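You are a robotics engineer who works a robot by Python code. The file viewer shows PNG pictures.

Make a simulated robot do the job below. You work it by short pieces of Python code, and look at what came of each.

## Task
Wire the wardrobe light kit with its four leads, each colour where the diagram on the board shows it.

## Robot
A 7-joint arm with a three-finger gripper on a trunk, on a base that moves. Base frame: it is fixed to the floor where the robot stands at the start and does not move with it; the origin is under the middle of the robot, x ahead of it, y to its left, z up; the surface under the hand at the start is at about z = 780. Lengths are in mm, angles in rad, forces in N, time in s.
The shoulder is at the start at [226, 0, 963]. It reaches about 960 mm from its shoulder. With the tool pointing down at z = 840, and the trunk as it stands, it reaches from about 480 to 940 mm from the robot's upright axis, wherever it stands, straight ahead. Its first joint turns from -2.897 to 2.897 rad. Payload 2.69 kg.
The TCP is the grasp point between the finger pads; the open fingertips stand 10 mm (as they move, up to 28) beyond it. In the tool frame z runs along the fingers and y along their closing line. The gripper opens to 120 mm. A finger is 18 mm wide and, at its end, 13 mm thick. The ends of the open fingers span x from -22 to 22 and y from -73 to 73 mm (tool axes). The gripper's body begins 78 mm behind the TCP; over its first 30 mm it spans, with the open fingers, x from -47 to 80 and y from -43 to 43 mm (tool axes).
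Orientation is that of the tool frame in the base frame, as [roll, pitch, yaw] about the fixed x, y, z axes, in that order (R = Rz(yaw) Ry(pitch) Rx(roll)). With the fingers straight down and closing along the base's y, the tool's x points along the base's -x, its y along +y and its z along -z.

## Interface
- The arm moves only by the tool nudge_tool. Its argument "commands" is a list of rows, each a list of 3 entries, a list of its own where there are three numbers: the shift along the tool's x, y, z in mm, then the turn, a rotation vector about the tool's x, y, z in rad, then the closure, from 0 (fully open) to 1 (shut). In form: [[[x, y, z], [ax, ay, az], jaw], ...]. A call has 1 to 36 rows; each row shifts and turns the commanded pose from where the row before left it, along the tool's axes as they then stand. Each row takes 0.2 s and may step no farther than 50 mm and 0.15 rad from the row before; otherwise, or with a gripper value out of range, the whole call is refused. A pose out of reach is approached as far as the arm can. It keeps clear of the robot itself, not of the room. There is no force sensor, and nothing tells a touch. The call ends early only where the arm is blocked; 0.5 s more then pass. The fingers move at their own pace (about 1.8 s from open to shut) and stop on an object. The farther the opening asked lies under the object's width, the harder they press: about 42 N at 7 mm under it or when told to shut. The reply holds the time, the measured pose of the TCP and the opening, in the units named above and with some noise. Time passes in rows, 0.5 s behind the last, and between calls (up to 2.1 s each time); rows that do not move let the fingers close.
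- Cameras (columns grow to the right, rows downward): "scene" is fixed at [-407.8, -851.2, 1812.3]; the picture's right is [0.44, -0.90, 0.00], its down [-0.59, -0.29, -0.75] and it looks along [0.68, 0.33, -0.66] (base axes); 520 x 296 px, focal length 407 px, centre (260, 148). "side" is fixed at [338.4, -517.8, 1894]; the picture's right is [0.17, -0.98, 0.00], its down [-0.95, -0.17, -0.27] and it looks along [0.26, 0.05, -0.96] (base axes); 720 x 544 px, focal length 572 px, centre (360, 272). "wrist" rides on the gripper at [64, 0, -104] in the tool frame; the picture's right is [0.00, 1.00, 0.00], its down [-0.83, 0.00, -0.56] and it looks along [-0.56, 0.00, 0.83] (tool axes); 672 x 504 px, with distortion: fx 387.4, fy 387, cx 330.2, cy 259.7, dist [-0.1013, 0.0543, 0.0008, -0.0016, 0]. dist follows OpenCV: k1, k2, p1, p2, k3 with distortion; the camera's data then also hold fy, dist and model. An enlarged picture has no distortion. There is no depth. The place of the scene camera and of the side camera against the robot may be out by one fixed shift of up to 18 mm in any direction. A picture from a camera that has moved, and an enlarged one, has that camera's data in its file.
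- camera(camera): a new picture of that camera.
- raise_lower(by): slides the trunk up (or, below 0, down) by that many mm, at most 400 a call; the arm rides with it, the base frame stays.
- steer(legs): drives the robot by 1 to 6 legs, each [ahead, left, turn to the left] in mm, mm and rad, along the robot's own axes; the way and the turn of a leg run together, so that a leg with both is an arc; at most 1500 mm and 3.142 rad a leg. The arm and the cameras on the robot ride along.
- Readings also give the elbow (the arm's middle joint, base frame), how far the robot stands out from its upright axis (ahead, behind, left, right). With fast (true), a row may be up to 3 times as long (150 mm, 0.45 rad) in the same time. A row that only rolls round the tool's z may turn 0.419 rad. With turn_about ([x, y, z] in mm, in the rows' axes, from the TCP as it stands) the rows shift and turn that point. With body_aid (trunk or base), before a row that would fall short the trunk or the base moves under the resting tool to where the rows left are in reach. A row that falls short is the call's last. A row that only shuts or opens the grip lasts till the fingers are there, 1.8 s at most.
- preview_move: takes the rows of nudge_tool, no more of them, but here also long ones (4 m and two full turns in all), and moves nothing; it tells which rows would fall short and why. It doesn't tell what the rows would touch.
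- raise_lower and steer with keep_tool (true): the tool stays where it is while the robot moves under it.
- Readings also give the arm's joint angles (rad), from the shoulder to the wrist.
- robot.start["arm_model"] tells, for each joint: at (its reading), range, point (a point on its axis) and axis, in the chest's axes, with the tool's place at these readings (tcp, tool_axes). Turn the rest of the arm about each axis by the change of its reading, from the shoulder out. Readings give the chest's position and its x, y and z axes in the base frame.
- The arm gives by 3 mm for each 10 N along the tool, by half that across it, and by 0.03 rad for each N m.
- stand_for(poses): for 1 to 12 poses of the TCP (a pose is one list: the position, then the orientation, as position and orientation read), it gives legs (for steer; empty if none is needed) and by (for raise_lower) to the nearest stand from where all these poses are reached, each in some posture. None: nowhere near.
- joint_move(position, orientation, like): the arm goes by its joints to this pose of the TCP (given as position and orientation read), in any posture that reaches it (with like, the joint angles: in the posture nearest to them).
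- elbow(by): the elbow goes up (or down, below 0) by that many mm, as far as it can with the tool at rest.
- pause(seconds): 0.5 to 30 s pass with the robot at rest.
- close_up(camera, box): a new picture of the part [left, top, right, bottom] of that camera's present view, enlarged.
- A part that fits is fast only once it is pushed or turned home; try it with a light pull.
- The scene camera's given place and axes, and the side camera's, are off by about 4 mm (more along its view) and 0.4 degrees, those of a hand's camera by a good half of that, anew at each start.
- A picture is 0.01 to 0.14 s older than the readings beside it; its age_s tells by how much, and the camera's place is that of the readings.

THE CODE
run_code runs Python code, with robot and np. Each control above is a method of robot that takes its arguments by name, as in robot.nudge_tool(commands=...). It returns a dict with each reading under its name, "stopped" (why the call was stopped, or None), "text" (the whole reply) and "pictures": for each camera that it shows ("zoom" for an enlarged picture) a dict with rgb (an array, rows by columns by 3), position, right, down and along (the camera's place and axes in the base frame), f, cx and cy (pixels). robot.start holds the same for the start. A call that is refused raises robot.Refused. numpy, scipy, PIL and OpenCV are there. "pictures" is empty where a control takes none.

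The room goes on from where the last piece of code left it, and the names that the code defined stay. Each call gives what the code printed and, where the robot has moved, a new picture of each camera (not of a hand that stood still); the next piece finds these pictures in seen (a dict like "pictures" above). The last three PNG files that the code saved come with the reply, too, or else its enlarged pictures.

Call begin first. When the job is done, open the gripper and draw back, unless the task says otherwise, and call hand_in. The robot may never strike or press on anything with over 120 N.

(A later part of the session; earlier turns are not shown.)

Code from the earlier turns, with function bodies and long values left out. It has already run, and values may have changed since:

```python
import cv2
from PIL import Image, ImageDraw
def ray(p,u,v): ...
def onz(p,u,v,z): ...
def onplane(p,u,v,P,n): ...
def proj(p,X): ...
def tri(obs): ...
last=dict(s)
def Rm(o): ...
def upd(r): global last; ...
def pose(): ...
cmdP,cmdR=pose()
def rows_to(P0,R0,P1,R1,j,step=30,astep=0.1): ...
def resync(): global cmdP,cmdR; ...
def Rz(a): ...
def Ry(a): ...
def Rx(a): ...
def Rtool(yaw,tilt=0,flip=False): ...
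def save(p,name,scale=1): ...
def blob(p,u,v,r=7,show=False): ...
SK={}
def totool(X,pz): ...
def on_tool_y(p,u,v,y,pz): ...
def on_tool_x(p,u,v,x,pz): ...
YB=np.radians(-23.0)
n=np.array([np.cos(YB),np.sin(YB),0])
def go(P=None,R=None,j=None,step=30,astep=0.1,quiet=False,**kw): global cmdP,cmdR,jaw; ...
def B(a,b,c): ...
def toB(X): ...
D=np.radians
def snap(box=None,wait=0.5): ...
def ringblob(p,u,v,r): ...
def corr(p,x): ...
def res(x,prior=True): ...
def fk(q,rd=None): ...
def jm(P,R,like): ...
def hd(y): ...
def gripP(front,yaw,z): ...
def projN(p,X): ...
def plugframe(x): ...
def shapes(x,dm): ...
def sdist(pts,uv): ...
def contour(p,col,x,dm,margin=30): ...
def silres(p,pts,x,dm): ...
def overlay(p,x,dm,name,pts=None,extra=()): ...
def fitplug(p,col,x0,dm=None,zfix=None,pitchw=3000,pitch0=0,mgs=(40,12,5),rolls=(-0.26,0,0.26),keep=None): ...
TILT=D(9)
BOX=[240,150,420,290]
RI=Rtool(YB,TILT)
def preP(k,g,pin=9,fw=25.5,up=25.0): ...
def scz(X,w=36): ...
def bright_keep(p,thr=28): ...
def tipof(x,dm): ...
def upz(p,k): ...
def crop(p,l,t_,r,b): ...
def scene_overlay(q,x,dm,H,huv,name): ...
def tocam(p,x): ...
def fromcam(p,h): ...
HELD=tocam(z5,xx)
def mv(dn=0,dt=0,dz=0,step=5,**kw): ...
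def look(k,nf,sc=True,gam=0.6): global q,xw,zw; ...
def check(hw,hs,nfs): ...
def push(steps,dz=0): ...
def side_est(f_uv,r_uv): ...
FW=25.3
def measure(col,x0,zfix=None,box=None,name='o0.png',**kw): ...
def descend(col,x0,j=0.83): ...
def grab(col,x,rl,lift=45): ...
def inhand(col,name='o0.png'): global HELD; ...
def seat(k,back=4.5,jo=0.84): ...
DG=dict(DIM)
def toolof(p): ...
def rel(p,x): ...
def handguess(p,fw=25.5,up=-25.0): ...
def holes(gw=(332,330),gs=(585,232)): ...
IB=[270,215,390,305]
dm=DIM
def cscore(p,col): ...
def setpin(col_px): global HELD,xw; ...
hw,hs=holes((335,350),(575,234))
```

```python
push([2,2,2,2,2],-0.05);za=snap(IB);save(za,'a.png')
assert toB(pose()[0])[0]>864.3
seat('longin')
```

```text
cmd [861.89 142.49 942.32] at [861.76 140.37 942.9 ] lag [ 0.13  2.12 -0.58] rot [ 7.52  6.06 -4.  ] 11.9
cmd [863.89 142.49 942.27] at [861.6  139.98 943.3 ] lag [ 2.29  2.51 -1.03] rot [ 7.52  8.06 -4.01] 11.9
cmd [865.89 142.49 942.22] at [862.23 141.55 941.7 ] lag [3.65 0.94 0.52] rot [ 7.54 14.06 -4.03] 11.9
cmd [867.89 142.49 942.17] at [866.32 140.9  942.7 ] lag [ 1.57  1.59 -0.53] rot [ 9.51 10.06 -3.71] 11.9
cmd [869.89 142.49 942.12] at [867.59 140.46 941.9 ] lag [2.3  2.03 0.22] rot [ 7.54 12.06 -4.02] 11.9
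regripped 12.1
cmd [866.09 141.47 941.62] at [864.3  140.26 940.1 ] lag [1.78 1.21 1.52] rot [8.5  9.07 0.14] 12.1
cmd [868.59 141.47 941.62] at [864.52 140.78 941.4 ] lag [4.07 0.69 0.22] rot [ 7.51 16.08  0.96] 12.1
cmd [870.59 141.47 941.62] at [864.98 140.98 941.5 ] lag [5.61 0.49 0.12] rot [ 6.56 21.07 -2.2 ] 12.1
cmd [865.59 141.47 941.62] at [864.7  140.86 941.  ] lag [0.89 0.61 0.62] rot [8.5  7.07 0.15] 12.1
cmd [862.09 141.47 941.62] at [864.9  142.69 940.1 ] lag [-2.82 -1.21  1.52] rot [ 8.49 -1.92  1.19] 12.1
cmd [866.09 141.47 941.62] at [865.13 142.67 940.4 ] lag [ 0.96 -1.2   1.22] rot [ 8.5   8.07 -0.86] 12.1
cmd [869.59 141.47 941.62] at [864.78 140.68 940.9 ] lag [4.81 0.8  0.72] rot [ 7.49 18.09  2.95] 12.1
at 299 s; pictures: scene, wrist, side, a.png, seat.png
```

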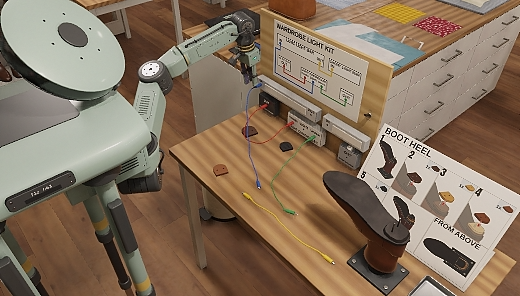

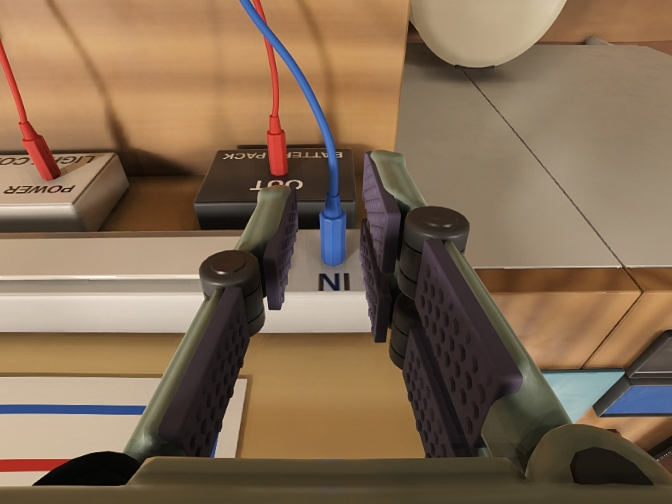

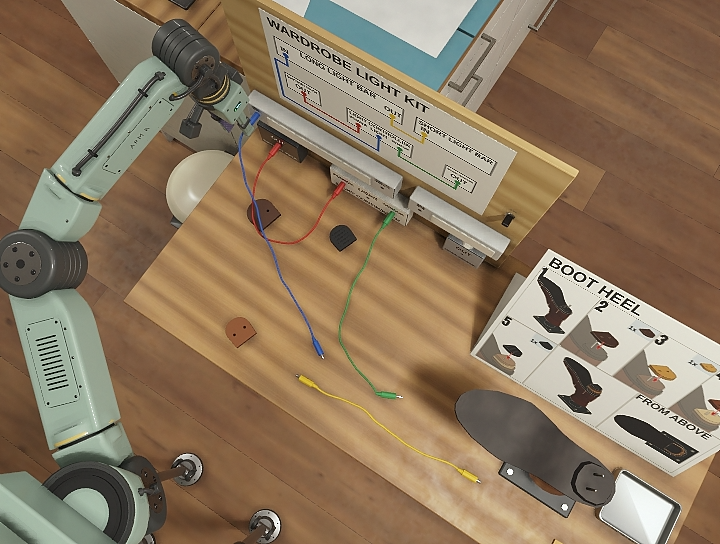

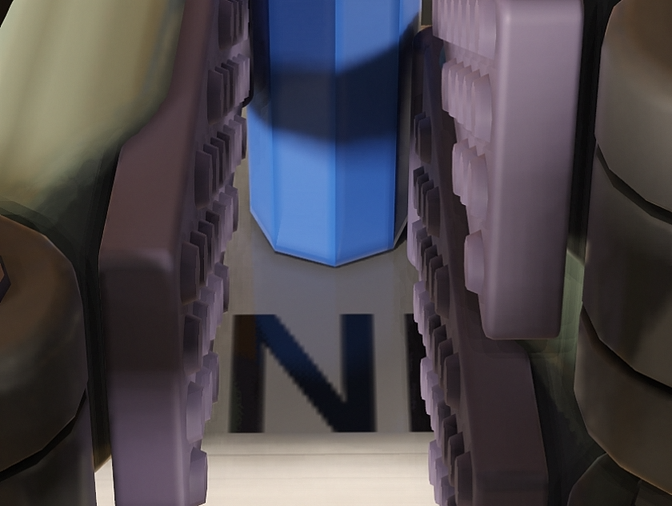

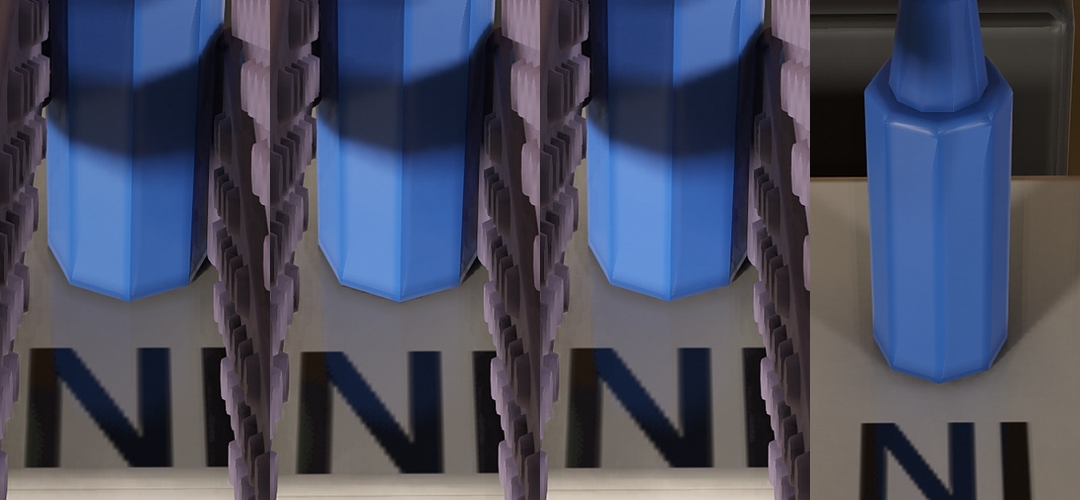

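```python
a,yaw=side_est((321.5,353.5),(314.5,339));print(toB(a),np.degrees(yaw-YB))
go(B(770,100,1000),RI,j=0.72)
go(B(680,-100,950),Rtool(YB-D(70),TILT))
go(gripP(a.copy(),yaw,915),Rtool(yaw,TILT));print(last['joint angles'])
go(gripP(a.copy(),yaw,855));print(last['joint angles'])
z,x,rl=descend('blue',np.array([*a,yaw,0,0]))
```

```text
[ 588.57 -202.24  786.  ] -120.34403619693285
at [ 746.8 -211.8  999.5] err [-1.06 -2.99 -0.5 ] rot err [ 1.95 -9.45 -6.27] open 33.5
at [ 584.6 -358.9  948.6] err [-2.27 -1.15 -1.4 ] rot err [ 4.82 -4.81 -3.73] open 33.5
at [ 481.2 -399.4  913.1] err [-1.86  1.63 -1.9 ] rot err [ 5.08  2.43 -2.64] open 33.5
[-0.941, 1.649, 1.22, 2.129, -1.955, -1.723, 0.838]
at [ 481.1 -399.6  853.3] err [-1.96  1.43 -1.7 ] rot err [ 5.08  2.42 -3.64] open 33.5
[-0.963, 1.578, 1.342, 2.185, -1.834, -1.655, 0.85]
plug [ 588.56 -199.32  785.84] yaw -119.8 rel [ 21.14   1.58 -65.62   0.44] fit 1.01 336 TCPz 853.8
plug [ 586.28 -202.54  783.06] yaw -119.6 rel [ 26.77   1.69 -32.98   0.08] fit 0.66 356 TCPz 817.3
plug [ 588.3  -201.55  786.15] yaw -119.8 rel [ 24.32  -0.16 -24.95  -0.02] fit 0.78 353 TCPz 811.8
cmd [ 601.88 -179.48  810.02]
at 311 s; pictures: scene, wrist, side, o0.png, o1.png
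```

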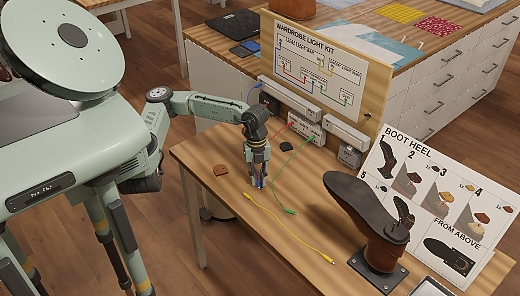

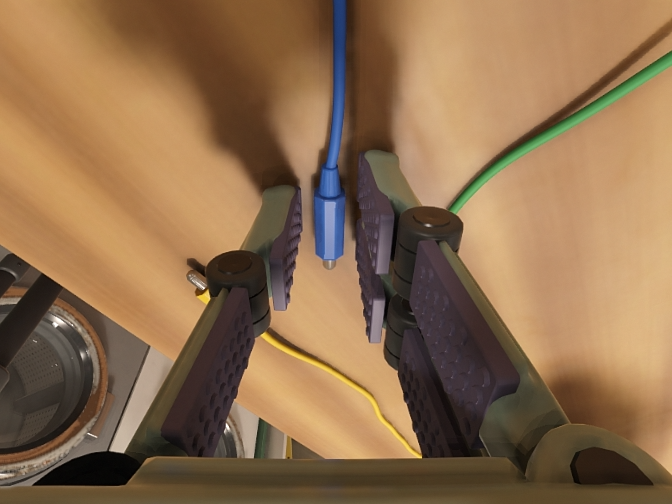

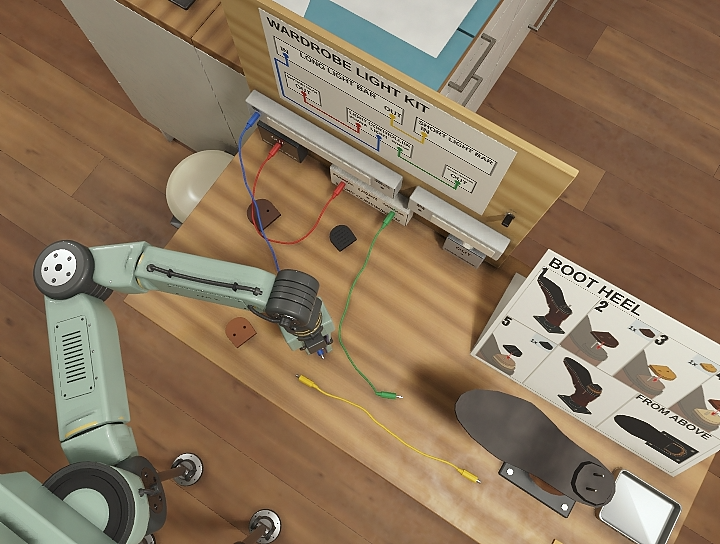

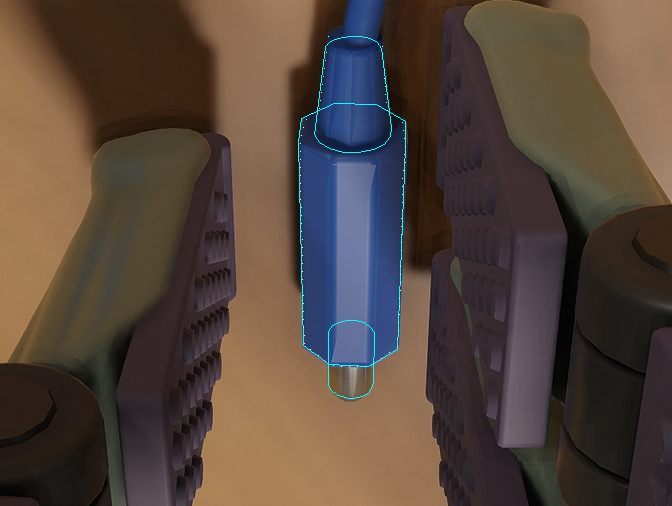

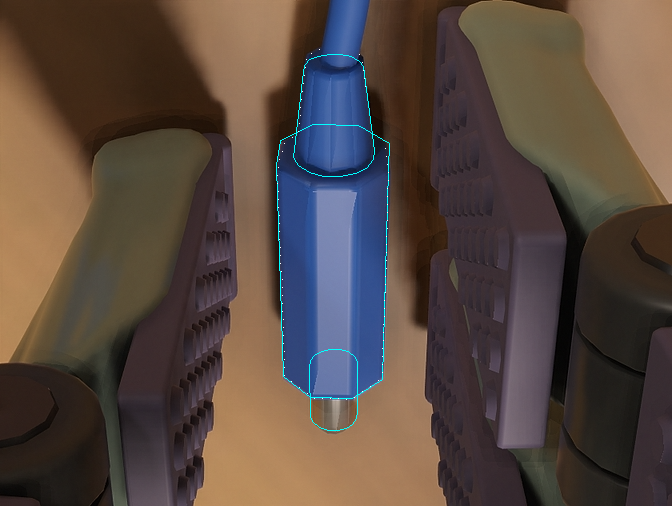

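```python
go(cmdP-hd(x[3])*1.2+[0,0,0.7],quiet=True)
z,x,rl=measure('blue',x,box=BOX)
rl[2]=max(rl[2],-24.2)
z,x=grab('blue',x,rl,lift=60)
go(B(680,-150,890),Rtool(YB-D(60),TILT),step=12)
go(B(785,-108,875),RI,step=12)
go(preP('light',16),RI,step=10)
z,x=inhand('blue','h.png')
look('light',893)
```

```text
plug [ 587.88 -200.23  784.79] yaw -119.8 rel [ 24.35  -0.15 -25.06   0.05] fit 0.81 352 TCPz 811.9
open 12.3
in hand [ 25.67  -0.51 -25.52  -0.41] 0.83 208 open 12.3
at [ 564.9 -404.2  888.3] err [-2.43 -0.43 -1.7 ] rot err [ 8.44 -2.56 -5.42] open 12.3
at [ 680.6 -405.9  873.7] err [ 0.2   0.24 -1.3 ] rot err [  1.76   2.6  -10.08] open 12.3
at [ 733.1 -429.9  854.5] err [-0.94 -0.96 -1.4 ] rot err [  5.27   3.25 -12.61] open 12.3
in hand [ 25.53  -0.53 -25.17  -0.6 ] 1.0 199 open 12.3
TCP [ 842.72 -109.1   855.  ] cmd [ 843.29 -108.03  855.9 ] tip [ 876.22 -109.79  827.63] yaw,pitch [-0.9   0.01] open 12.3
axis meets face at px [326.67 449.47] gap 16.78265144542263
at 323 s; pictures: scene, wrist, side, h.png, o0.png, o1.png
```

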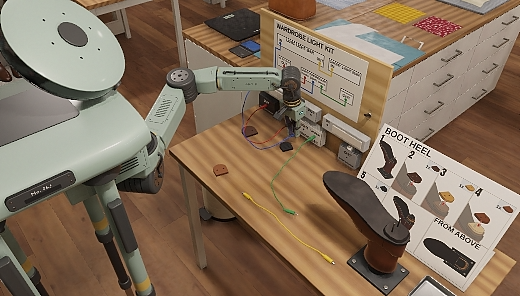

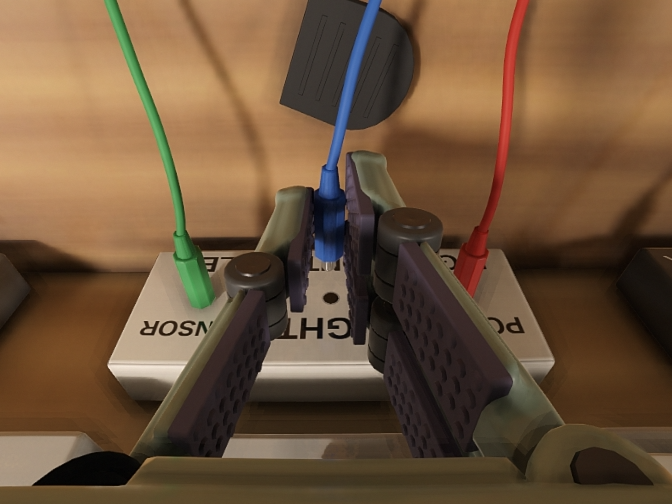

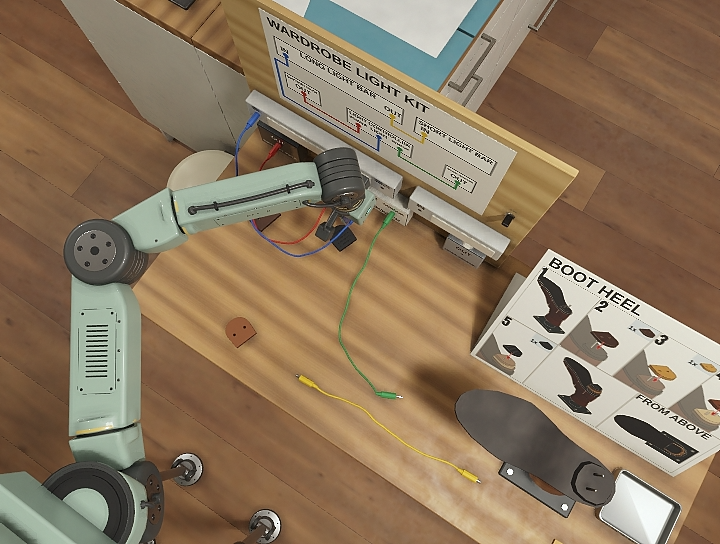

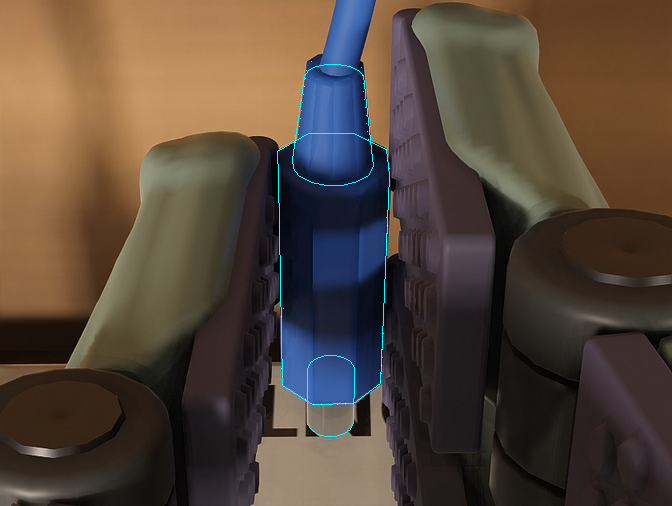

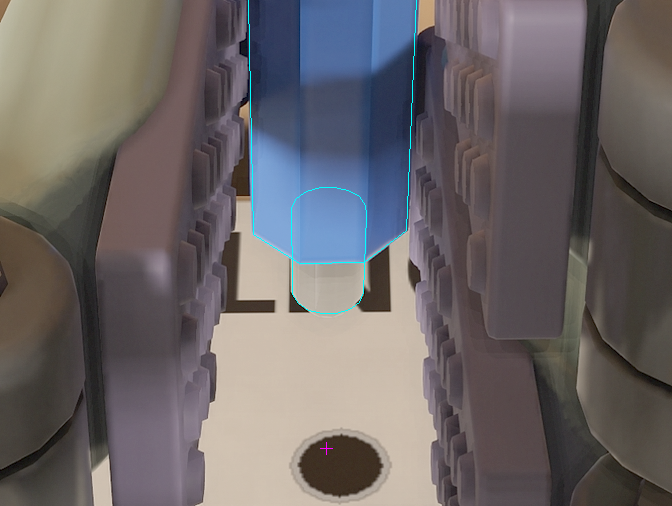

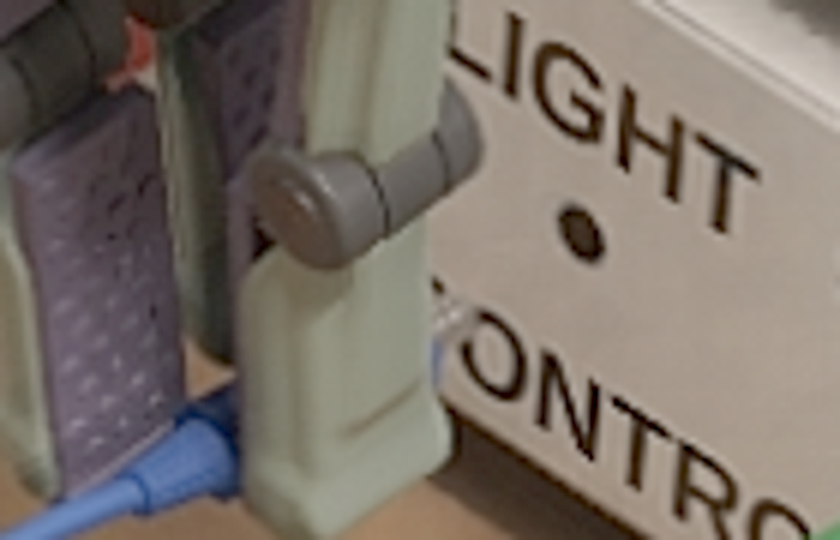

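```python
hw,hs=holes((340,460),(582,234));H=onplane(zw,*hw,B(893.5,0,0),n);d=toB(H-tipof(xw,dm));print(d)
go(cmdP+B(12,d[1]-0.35,d[2]),Rz(D(0.6))@cmdR,step=5,quiet=True)
look('light',893.5)
hw,hs=holes((335,350),(582,234));check(hw,hs,(893.5,))
```

```text
[340.58 465.74] [   3   19   85   64 4052]
[581.62 234.59] [  15   10   46   57 1745]
[17.28  0.87  1.34]
TCP [ 853.95 -108.68  854.7 ] cmd [ 855.29 -107.51  857.25] tip [ 889.96 -109.18  828.89] yaw,pitch [ 0.04 -0.05] open 12.3
axis meets face at px [327.78 333.53] gap 3.5412779292934147
[329.8  353.84] [   0   17   83   63 4051]
[581.8  234.73] [  15   11   46   56 1722]
893.5 hole [ 893.5  -109.02  831.09] hole-tip [3.54 0.16 2.19]
at 325 s; pictures: scene, wrist, side, o0.png, o1.png, s0.png
```

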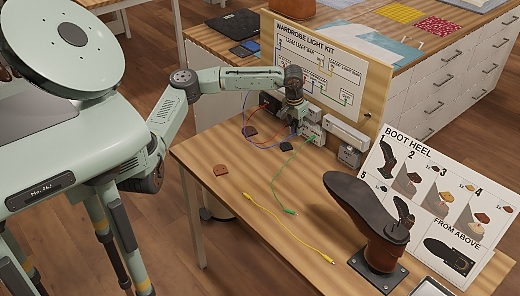

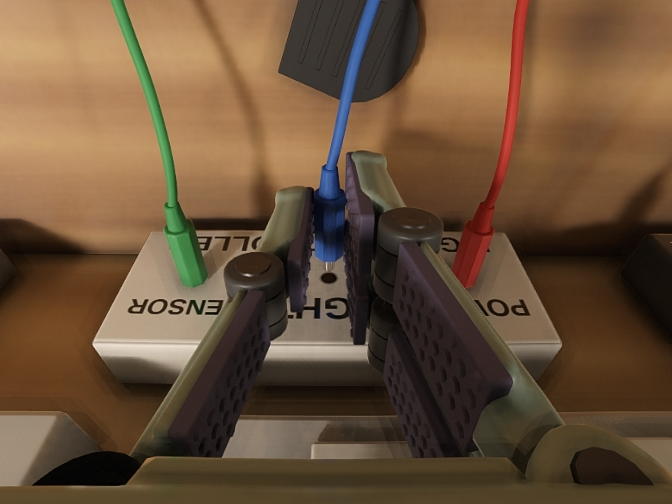

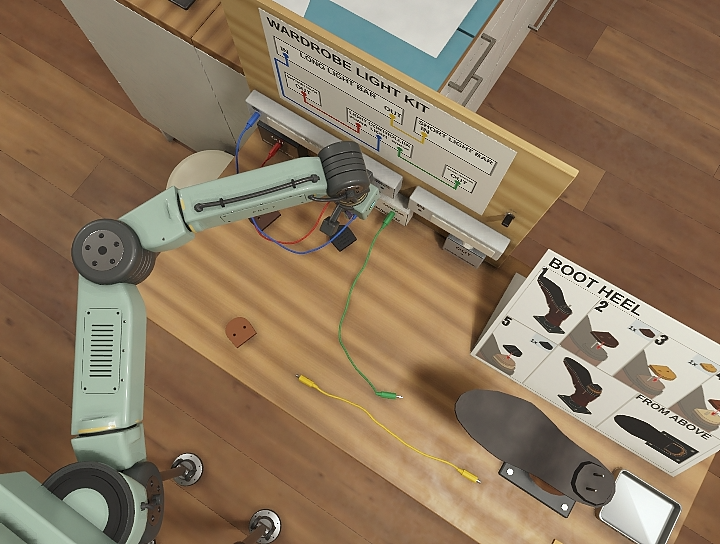

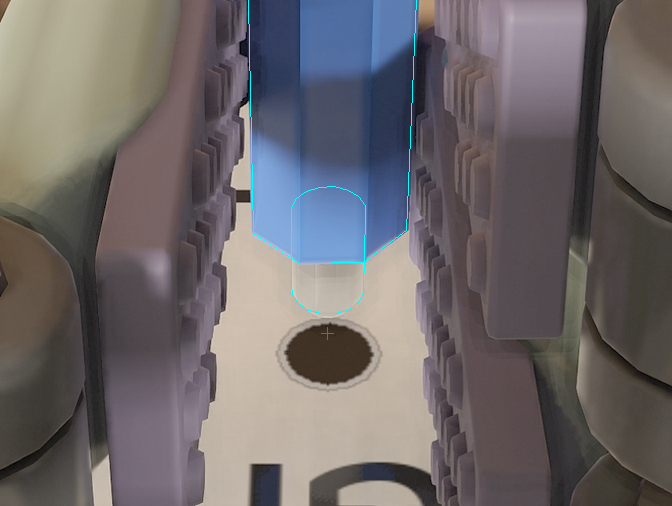

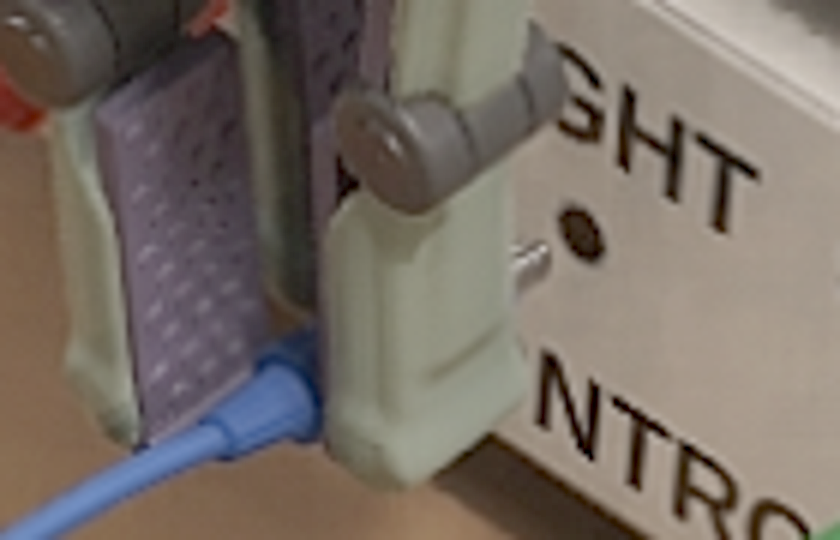

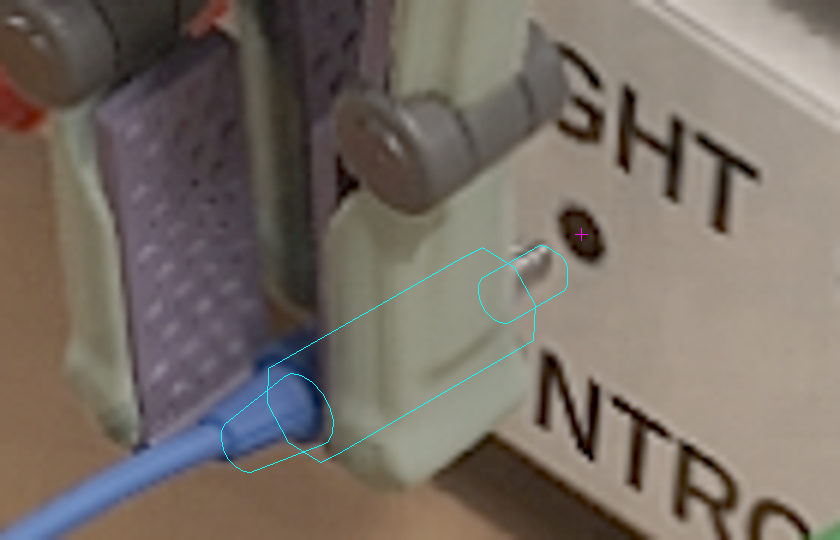

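```python
check(hw,hs,(895.3,896.3))
```

```text
895.3 hole [ 895.3  -109.01  829.31] hole-tip [5.34 0.18 0.42]
896.3 hole [ 896.3  -109.    828.32] hole-tip [ 6.34  0.18 -0.57]
at 325 s; pictures: s0.png, s1.png
```

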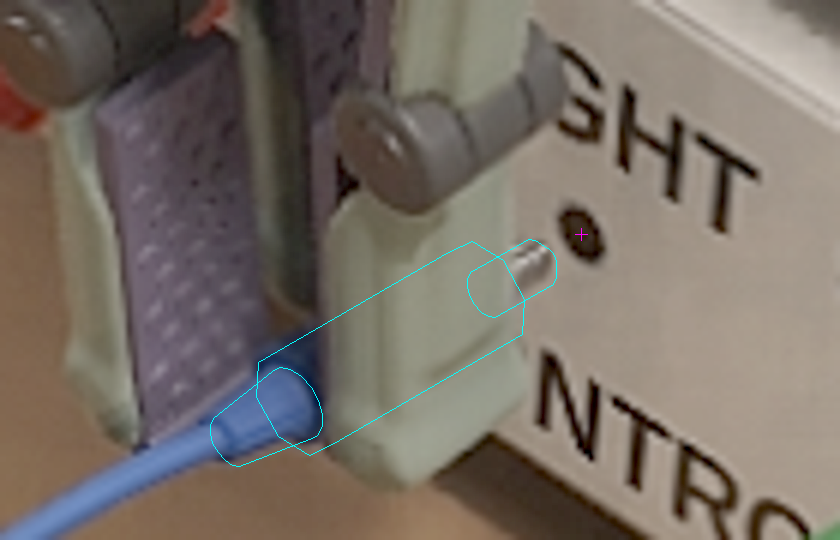

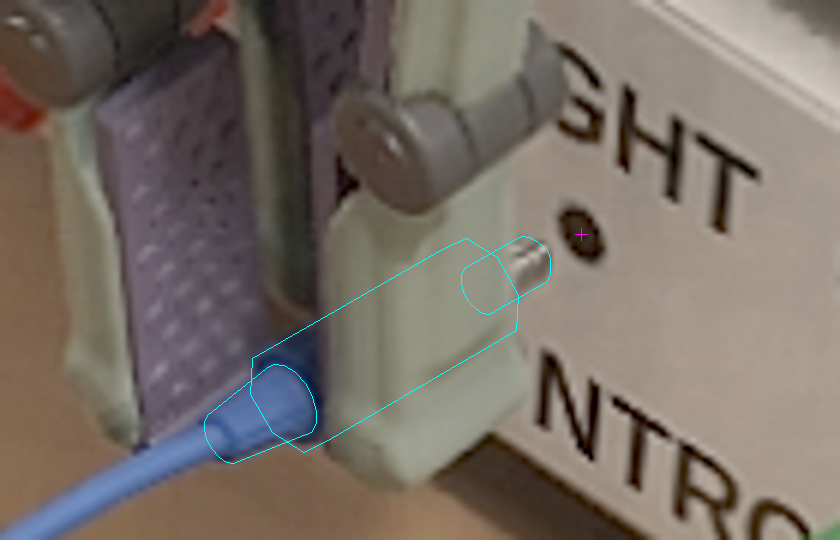

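```python
mv(4.5,0.15,-0.2);mv(3.5,0,0)
look('light',895.5)
```

```text
TCP [ 861.79 -108.72  855.5 ] cmd [ 863.29 -107.36  857.05] tip [ 897.   -108.3   828.81] yaw,pitch [-0.   -0.25] open 12.3
axis meets face at px [328.4  286.13] gap -1.4971863591244983
at 327 s; pictures: scene, wrist, side, o0.png, o1.png
```

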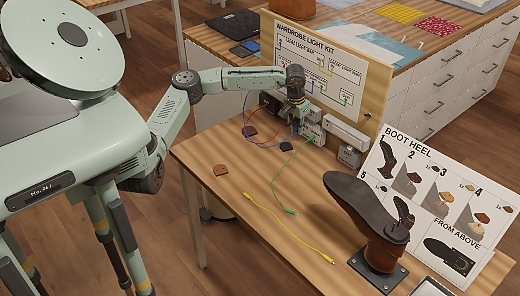

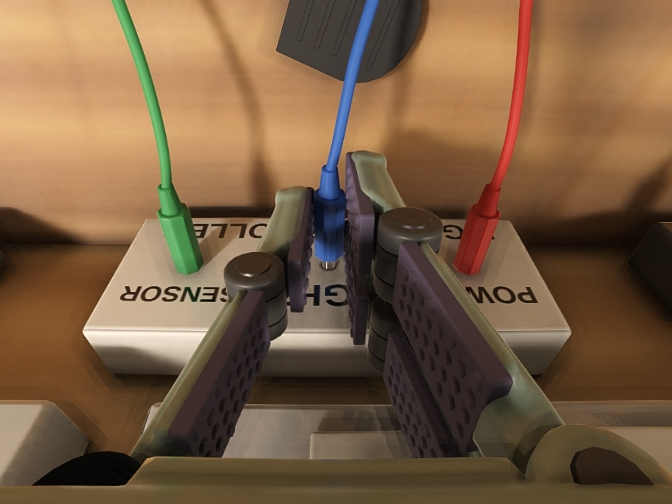

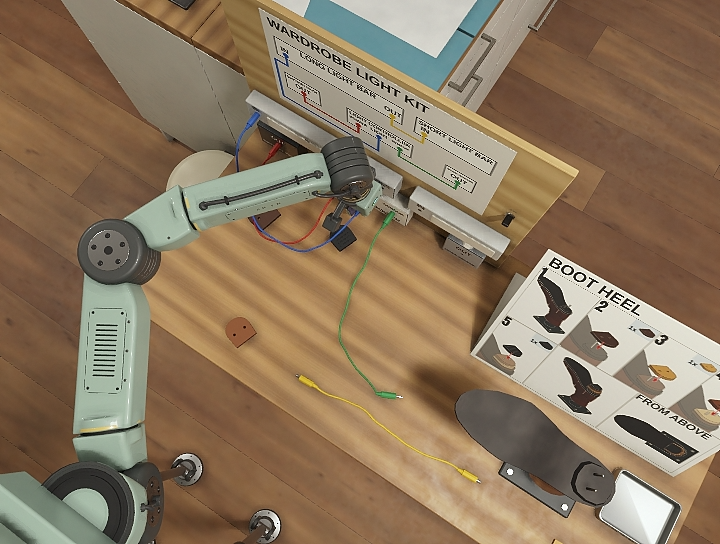

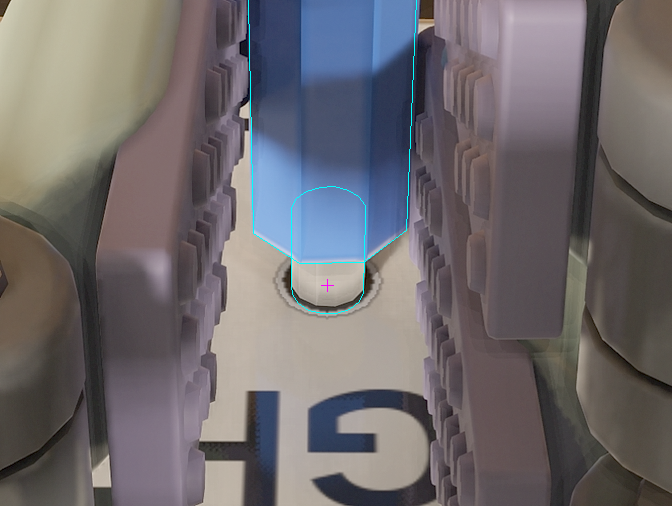

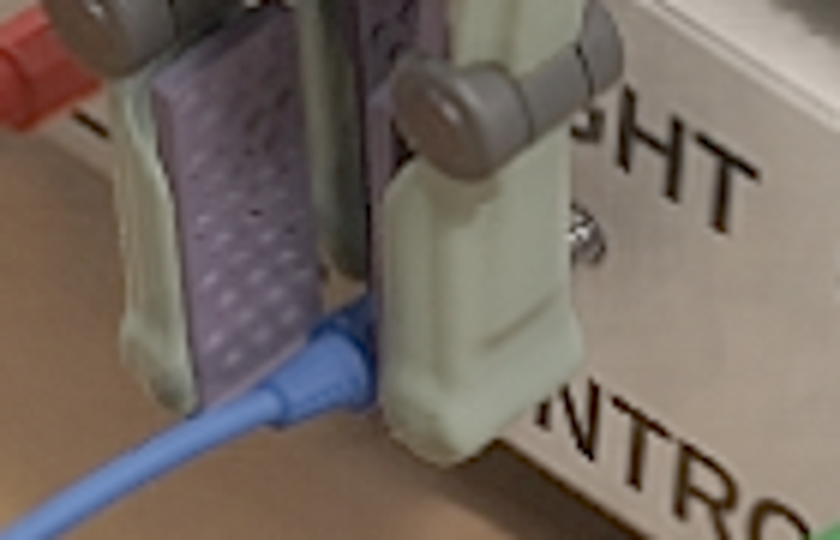

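```python
push([2,2,2,2],-0.05);za=snap(IB);save(za,'a.png')
```

```text
cmd [ 865.29 -107.36  857.  ] at [ 862.32 -108.7   854.9 ] lag [2.96 1.35 2.1 ] rot [ 4.46  9.12 -1.94] 12.3
cmd [ 867.29 -107.36  856.95] at [ 865.62 -108.28  855.9 ] lag [1.67 0.93 1.05] rot [ 3.46 10.11 -3.09] 12.3
cmd [ 869.29 -107.36  856.9 ] at [ 865.19 -108.03  855.8 ] lag [4.1  0.68 1.1 ] rot [ 3.43 14.11 -3.1 ] 12.3
cmd [ 871.29 -107.36  856.85] at [ 866.7  -108.26  856.6 ] lag [4.59 0.9  0.25] rot [ 1.44 16.09 -3.4 ] 12.3
at 331 s; pictures: scene, wrist, side, a.png
```

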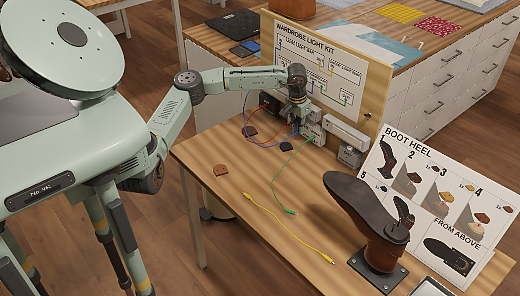

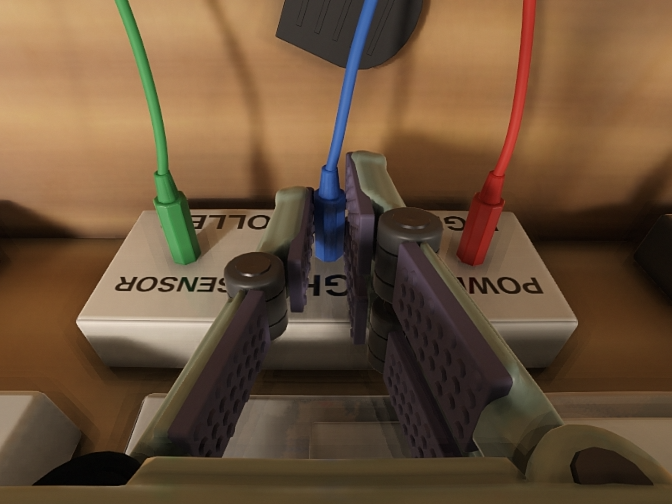

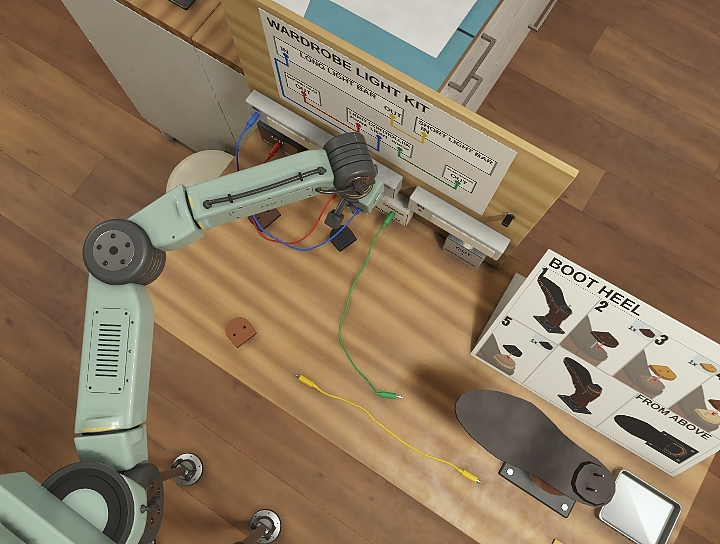

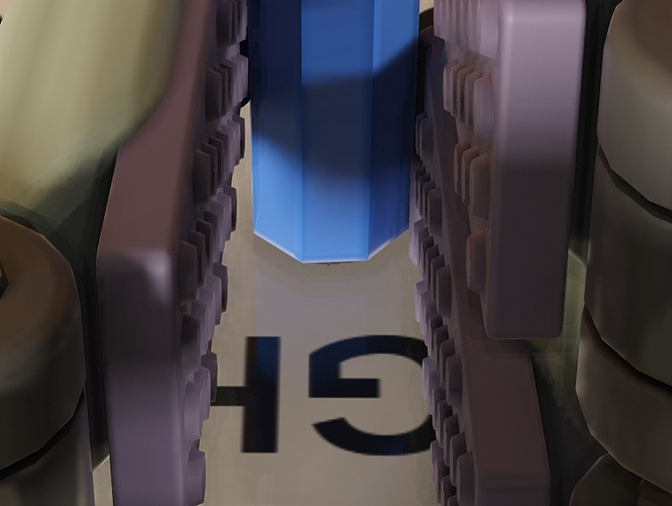

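```python
def seat(k,back=4.5,jo=0.84,extra=0):
    P=toB(pose()[0]);c=toB(cmdP)
    mv(P[0]-c[0],(P[1]-c[1])*0.5,0);go(j=jo,quiet=True);mv(-back,0,-0.5)
    go(j=0.95,quiet=True);print('regripped',last['opening'])
    push(([extra] if extra else [])+[3,2.5,2],0);a_=snap(IB)
    push([-5,-3.5],0);b_=snap(IB)
    push([4,3.5],0);c_=snap(IB)
    mv(-4.5,0,0);go(j=0.8,quiet=True);mv(-25,0,25,step=10)
    p=snap();uv=proj(p,SK[k]);d_=snap([uv[0]-60,uv[1]-60,uv[0]+60,uv[1]+30])
    Image.fromarray(np.hstack([np.array(v['rgb'],np.uint8)[:500,200:470] for v in (a_,b_,c_,d_)])).save('seat.png')
seat('light',back=6.5,extra=2)
```

```text
regripped 12.2
cmd [ 862.2  -107.81  856.35] at [ 860.43 -109.62  854.7 ] lag [1.77 1.81 1.65] rot [ 0.57  2.08 -2.55] 12.2
cmd [ 865.2  -107.81  856.35] at [ 863.12 -109.56  854.3 ] lag [2.08 1.75 2.05] rot [ 5.42 11.13 -0.79] 12.2
cmd [ 867.7  -107.81  856.35] at [ 863.56 -109.05  854.3 ] lag [4.14 1.24 2.05] rot [ 4.38 15.13  1.05] 12.2
cmd [ 869.7  -107.81  856.35] at [ 864.2  -109.54  854.2 ] lag [5.5  1.73 2.15] rot [ 4.39 16.12 -1.96] 12.2
cmd [ 864.7  -107.81  856.35] at [ 863.88 -109.56  853.9 ] lag [0.81 1.76 2.45] rot [ 5.49  4.12 -3.78] 12.2
cmd [ 861.2  -107.81  856.35] at [ 863.77 -109.29  852.8 ] lag [-2.57  1.48  3.55] rot [ 1.64 -5.9   0.61] 12.2
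cmd [ 865.2  -107.81  856.35] at [ 863.94 -108.67  852.7 ] lag [1.26 0.86 3.65] rot [ 4.51  3.12 -0.93] 12.2
cmd [ 868.7  -107.81  856.35] at [ 864.29 -108.74  852.9 ] lag [4.4  0.93 3.45] rot [ 5.37 16.13  0.19] 12.2
at 346 s; pictures: scene, wrist, side, seat.png
```

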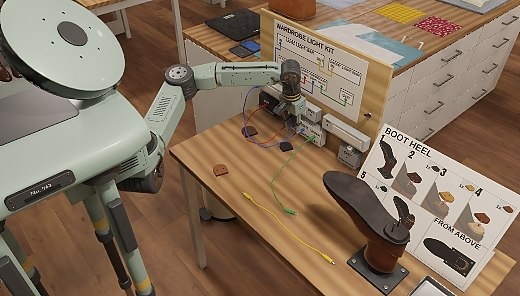

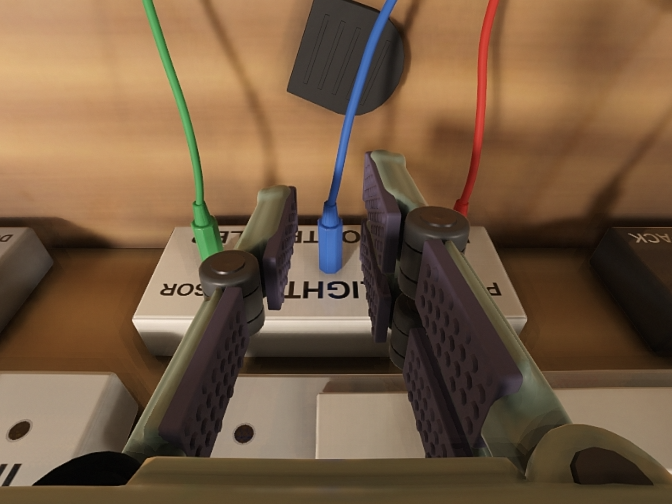

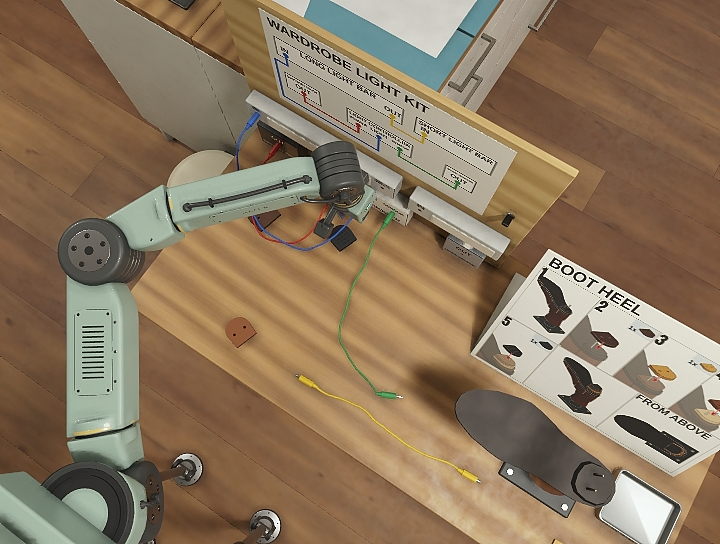

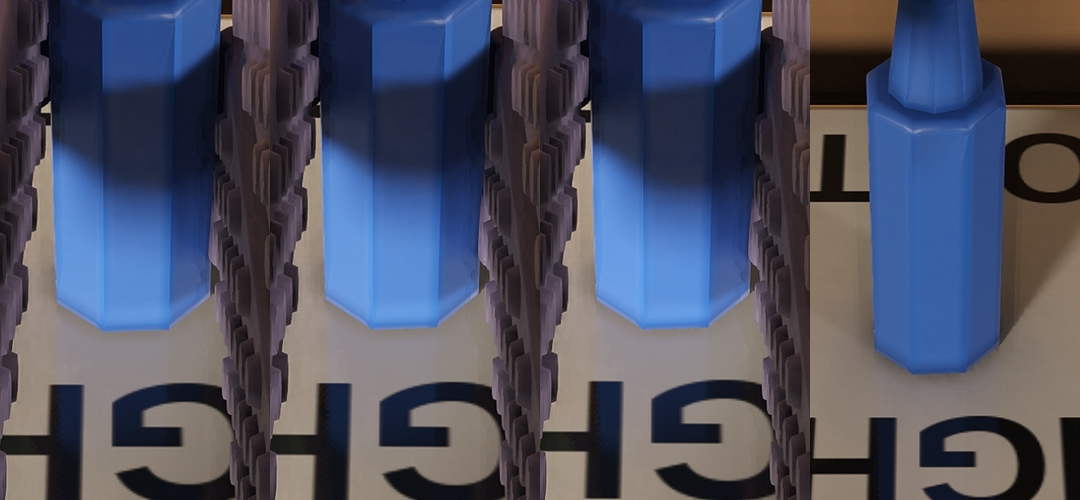

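```python
dm=DG
a,yaw=side_est((396.5,396.3),(382,394)); print(toB(a),np.degrees(yaw-YB))
go(B(760,-150,950),RI,j=0.72)
go(B(620,-290,920),Rtool(yaw,TILT))
go(gripP(a.copy(),yaw,860),Rtool(yaw,TILT),step=20);print(last['joint angles'])
z,x,rl=descend('green',np.array([*a,yaw,0,0]))
```

```text
[ 598.92 -366.77  786.  ] -65.82815646267986
at [ 639.  -436.1  948. ] err [-1.97 -1.07 -2.  ] rot err [ 3.14 -6.7  -5.28] open 33.7
at [ 457.1 -509.   919.7] err [-0.3  0.2 -0.3] rot err [  2.1   -1.54 -13.  ] open 33.7
at [ 405.3 -543.8  858.1] err [-2.18  2.54 -1.9 ] rot err [ 2.09 -0.55 -8.16] open 33.7
[-0.548, 1.747, 1.429, 2.154, -1.724, -1.452, -0.469]
plug [ 601.05 -361.8   786.01] yaw -65.1 rel [ 22.69   6.09 -72.91   1.03] fit 0.46 282 TCPz 858.4
plug [ 600.38 -360.33  786.77] yaw -65.1 rel [ 23.53   1.62 -29.26   0.11] fit 0.47 309 TCPz 816.4
plug [ 601.01 -354.75  793.35] yaw -62.9 rel [ 21.3    3.13 -18.17   2.45] fit 1.21 338 TCPz 813.0
cmd [ 591.11 -336.58  813.74]
at 356 s; pictures: scene, wrist, side, o0.png, o1.png
```

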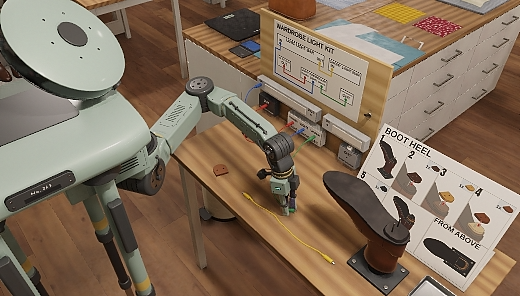

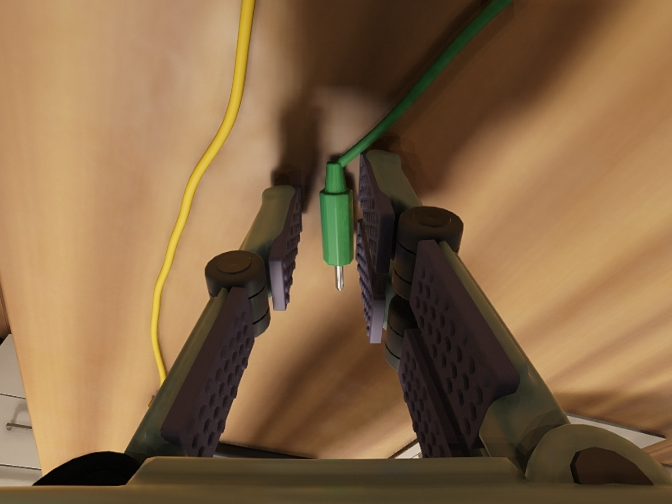

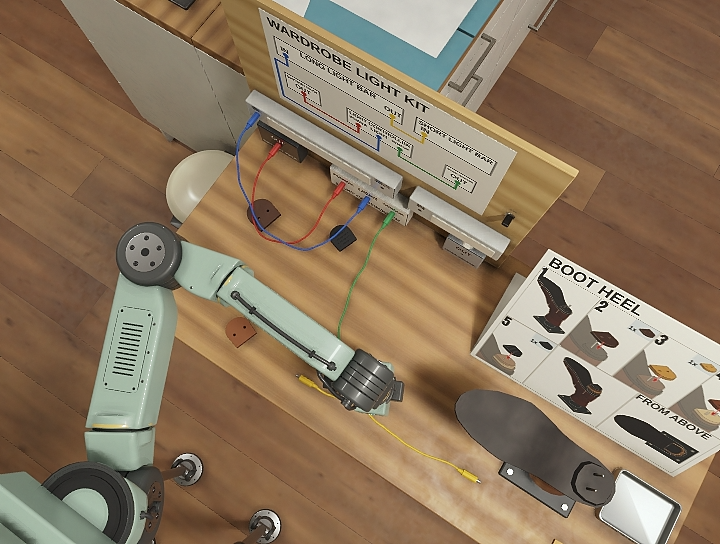

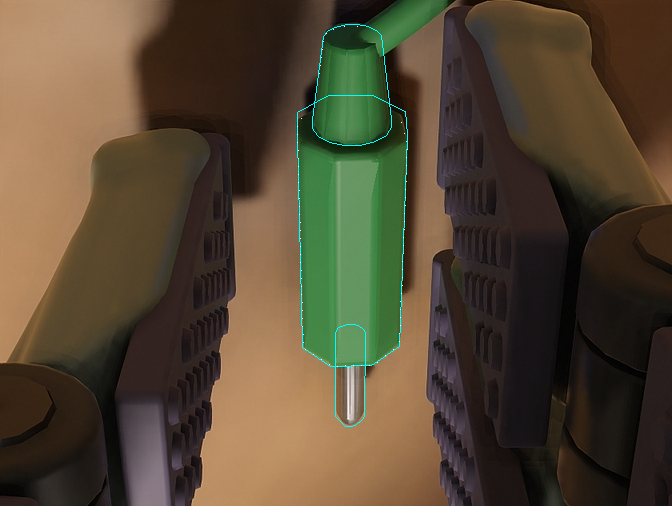

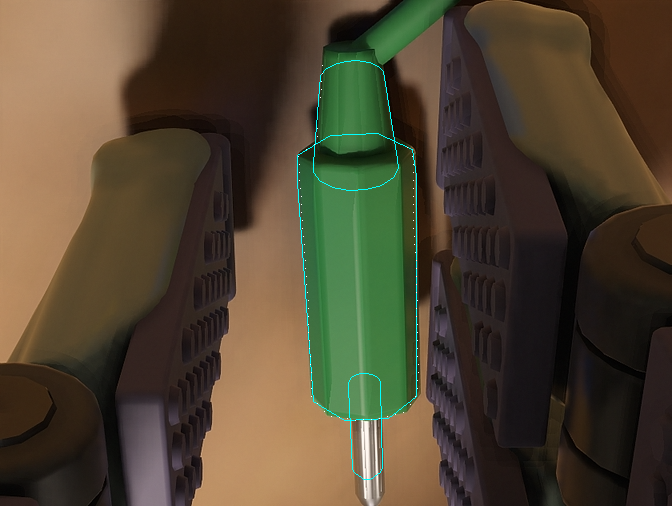

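```python
go(cmdP+[0,0,12],step=6,quiet=True);go(j=0.66,quiet=True)
x[2]=786
z,x,rl=measure('green',handguess(snap(),25,-37),box=[240,125,420,265])
P=cmdP+hd(x[3])*(rl[0]-FW)+hd(x[3]+np.pi/2)*rl[1];P[2]=cmdP[2]+rl[2]+27
go(P,Rz(D(rl[3]))@cmdR,step=4,quiet=True)
z,x,rl=measure('green',x,box=[230,130,430,290],name='o1.png')
```

```text
plug [ 597.38 -360.8   785.8 ] yaw -63.1 rel [ 24.76  -2.58 -36.97   2.15] fit 0.57 301 TCPz 823.5
plug [ 597.15 -360.31  786.88] yaw -63.1 rel [ 24.42  -1.41 -26.08  -0.4 ] fit 0.43 263 TCPz 813.7
at 361 s; pictures: scene, wrist, side, o0.png, o1.png
```

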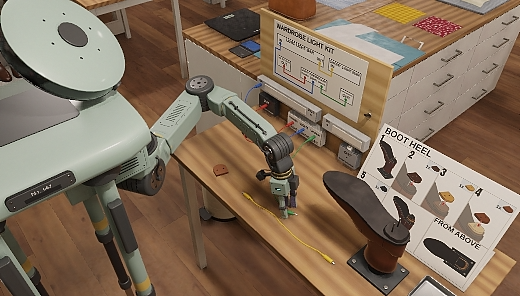

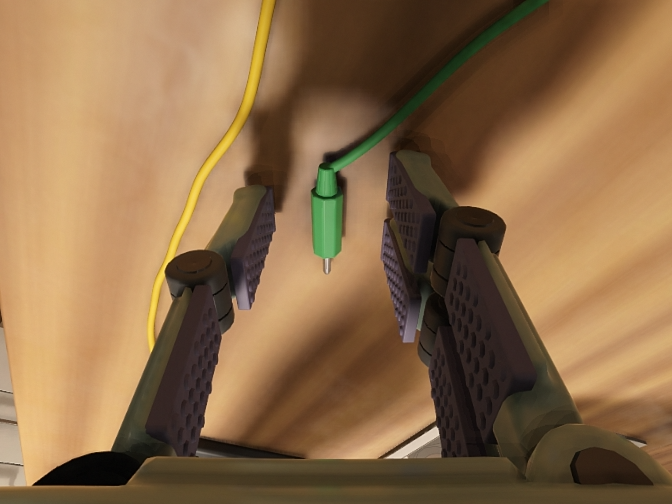

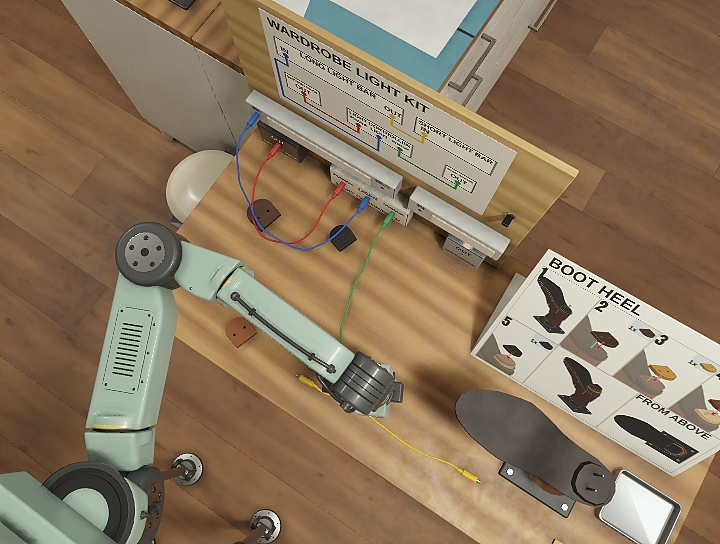

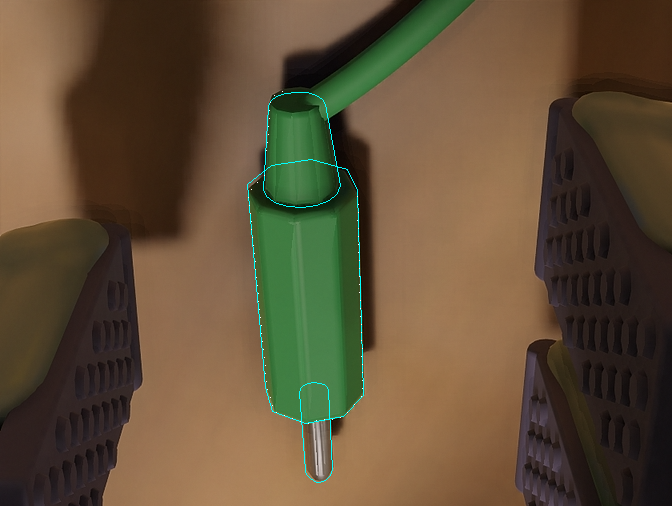

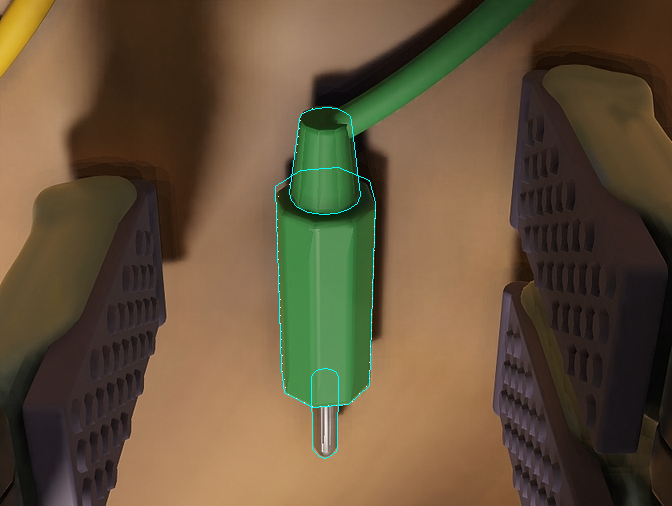

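```python
P=cmdP+hd(x[3])*(rl[0]-FW)+hd(x[3]+np.pi/2)*rl[1];P[2]=cmdP[2]+rl[2]+23.8
go(P,step=4,quiet=True)
for j_ in (0.72,0.77,0.82): go(j=j_,quiet=True)
z,x,rl=measure('green',x,box=BOX,name='o1.png')
```

```text
plug [ 588.09 -356.65  795.96] yaw -79.4 rel [ 17.57  -4.56 -15.49 -16.69] fit 2.11 97 TCPz 811.5
at 364 s; pictures: scene, wrist, side, o1.png
```

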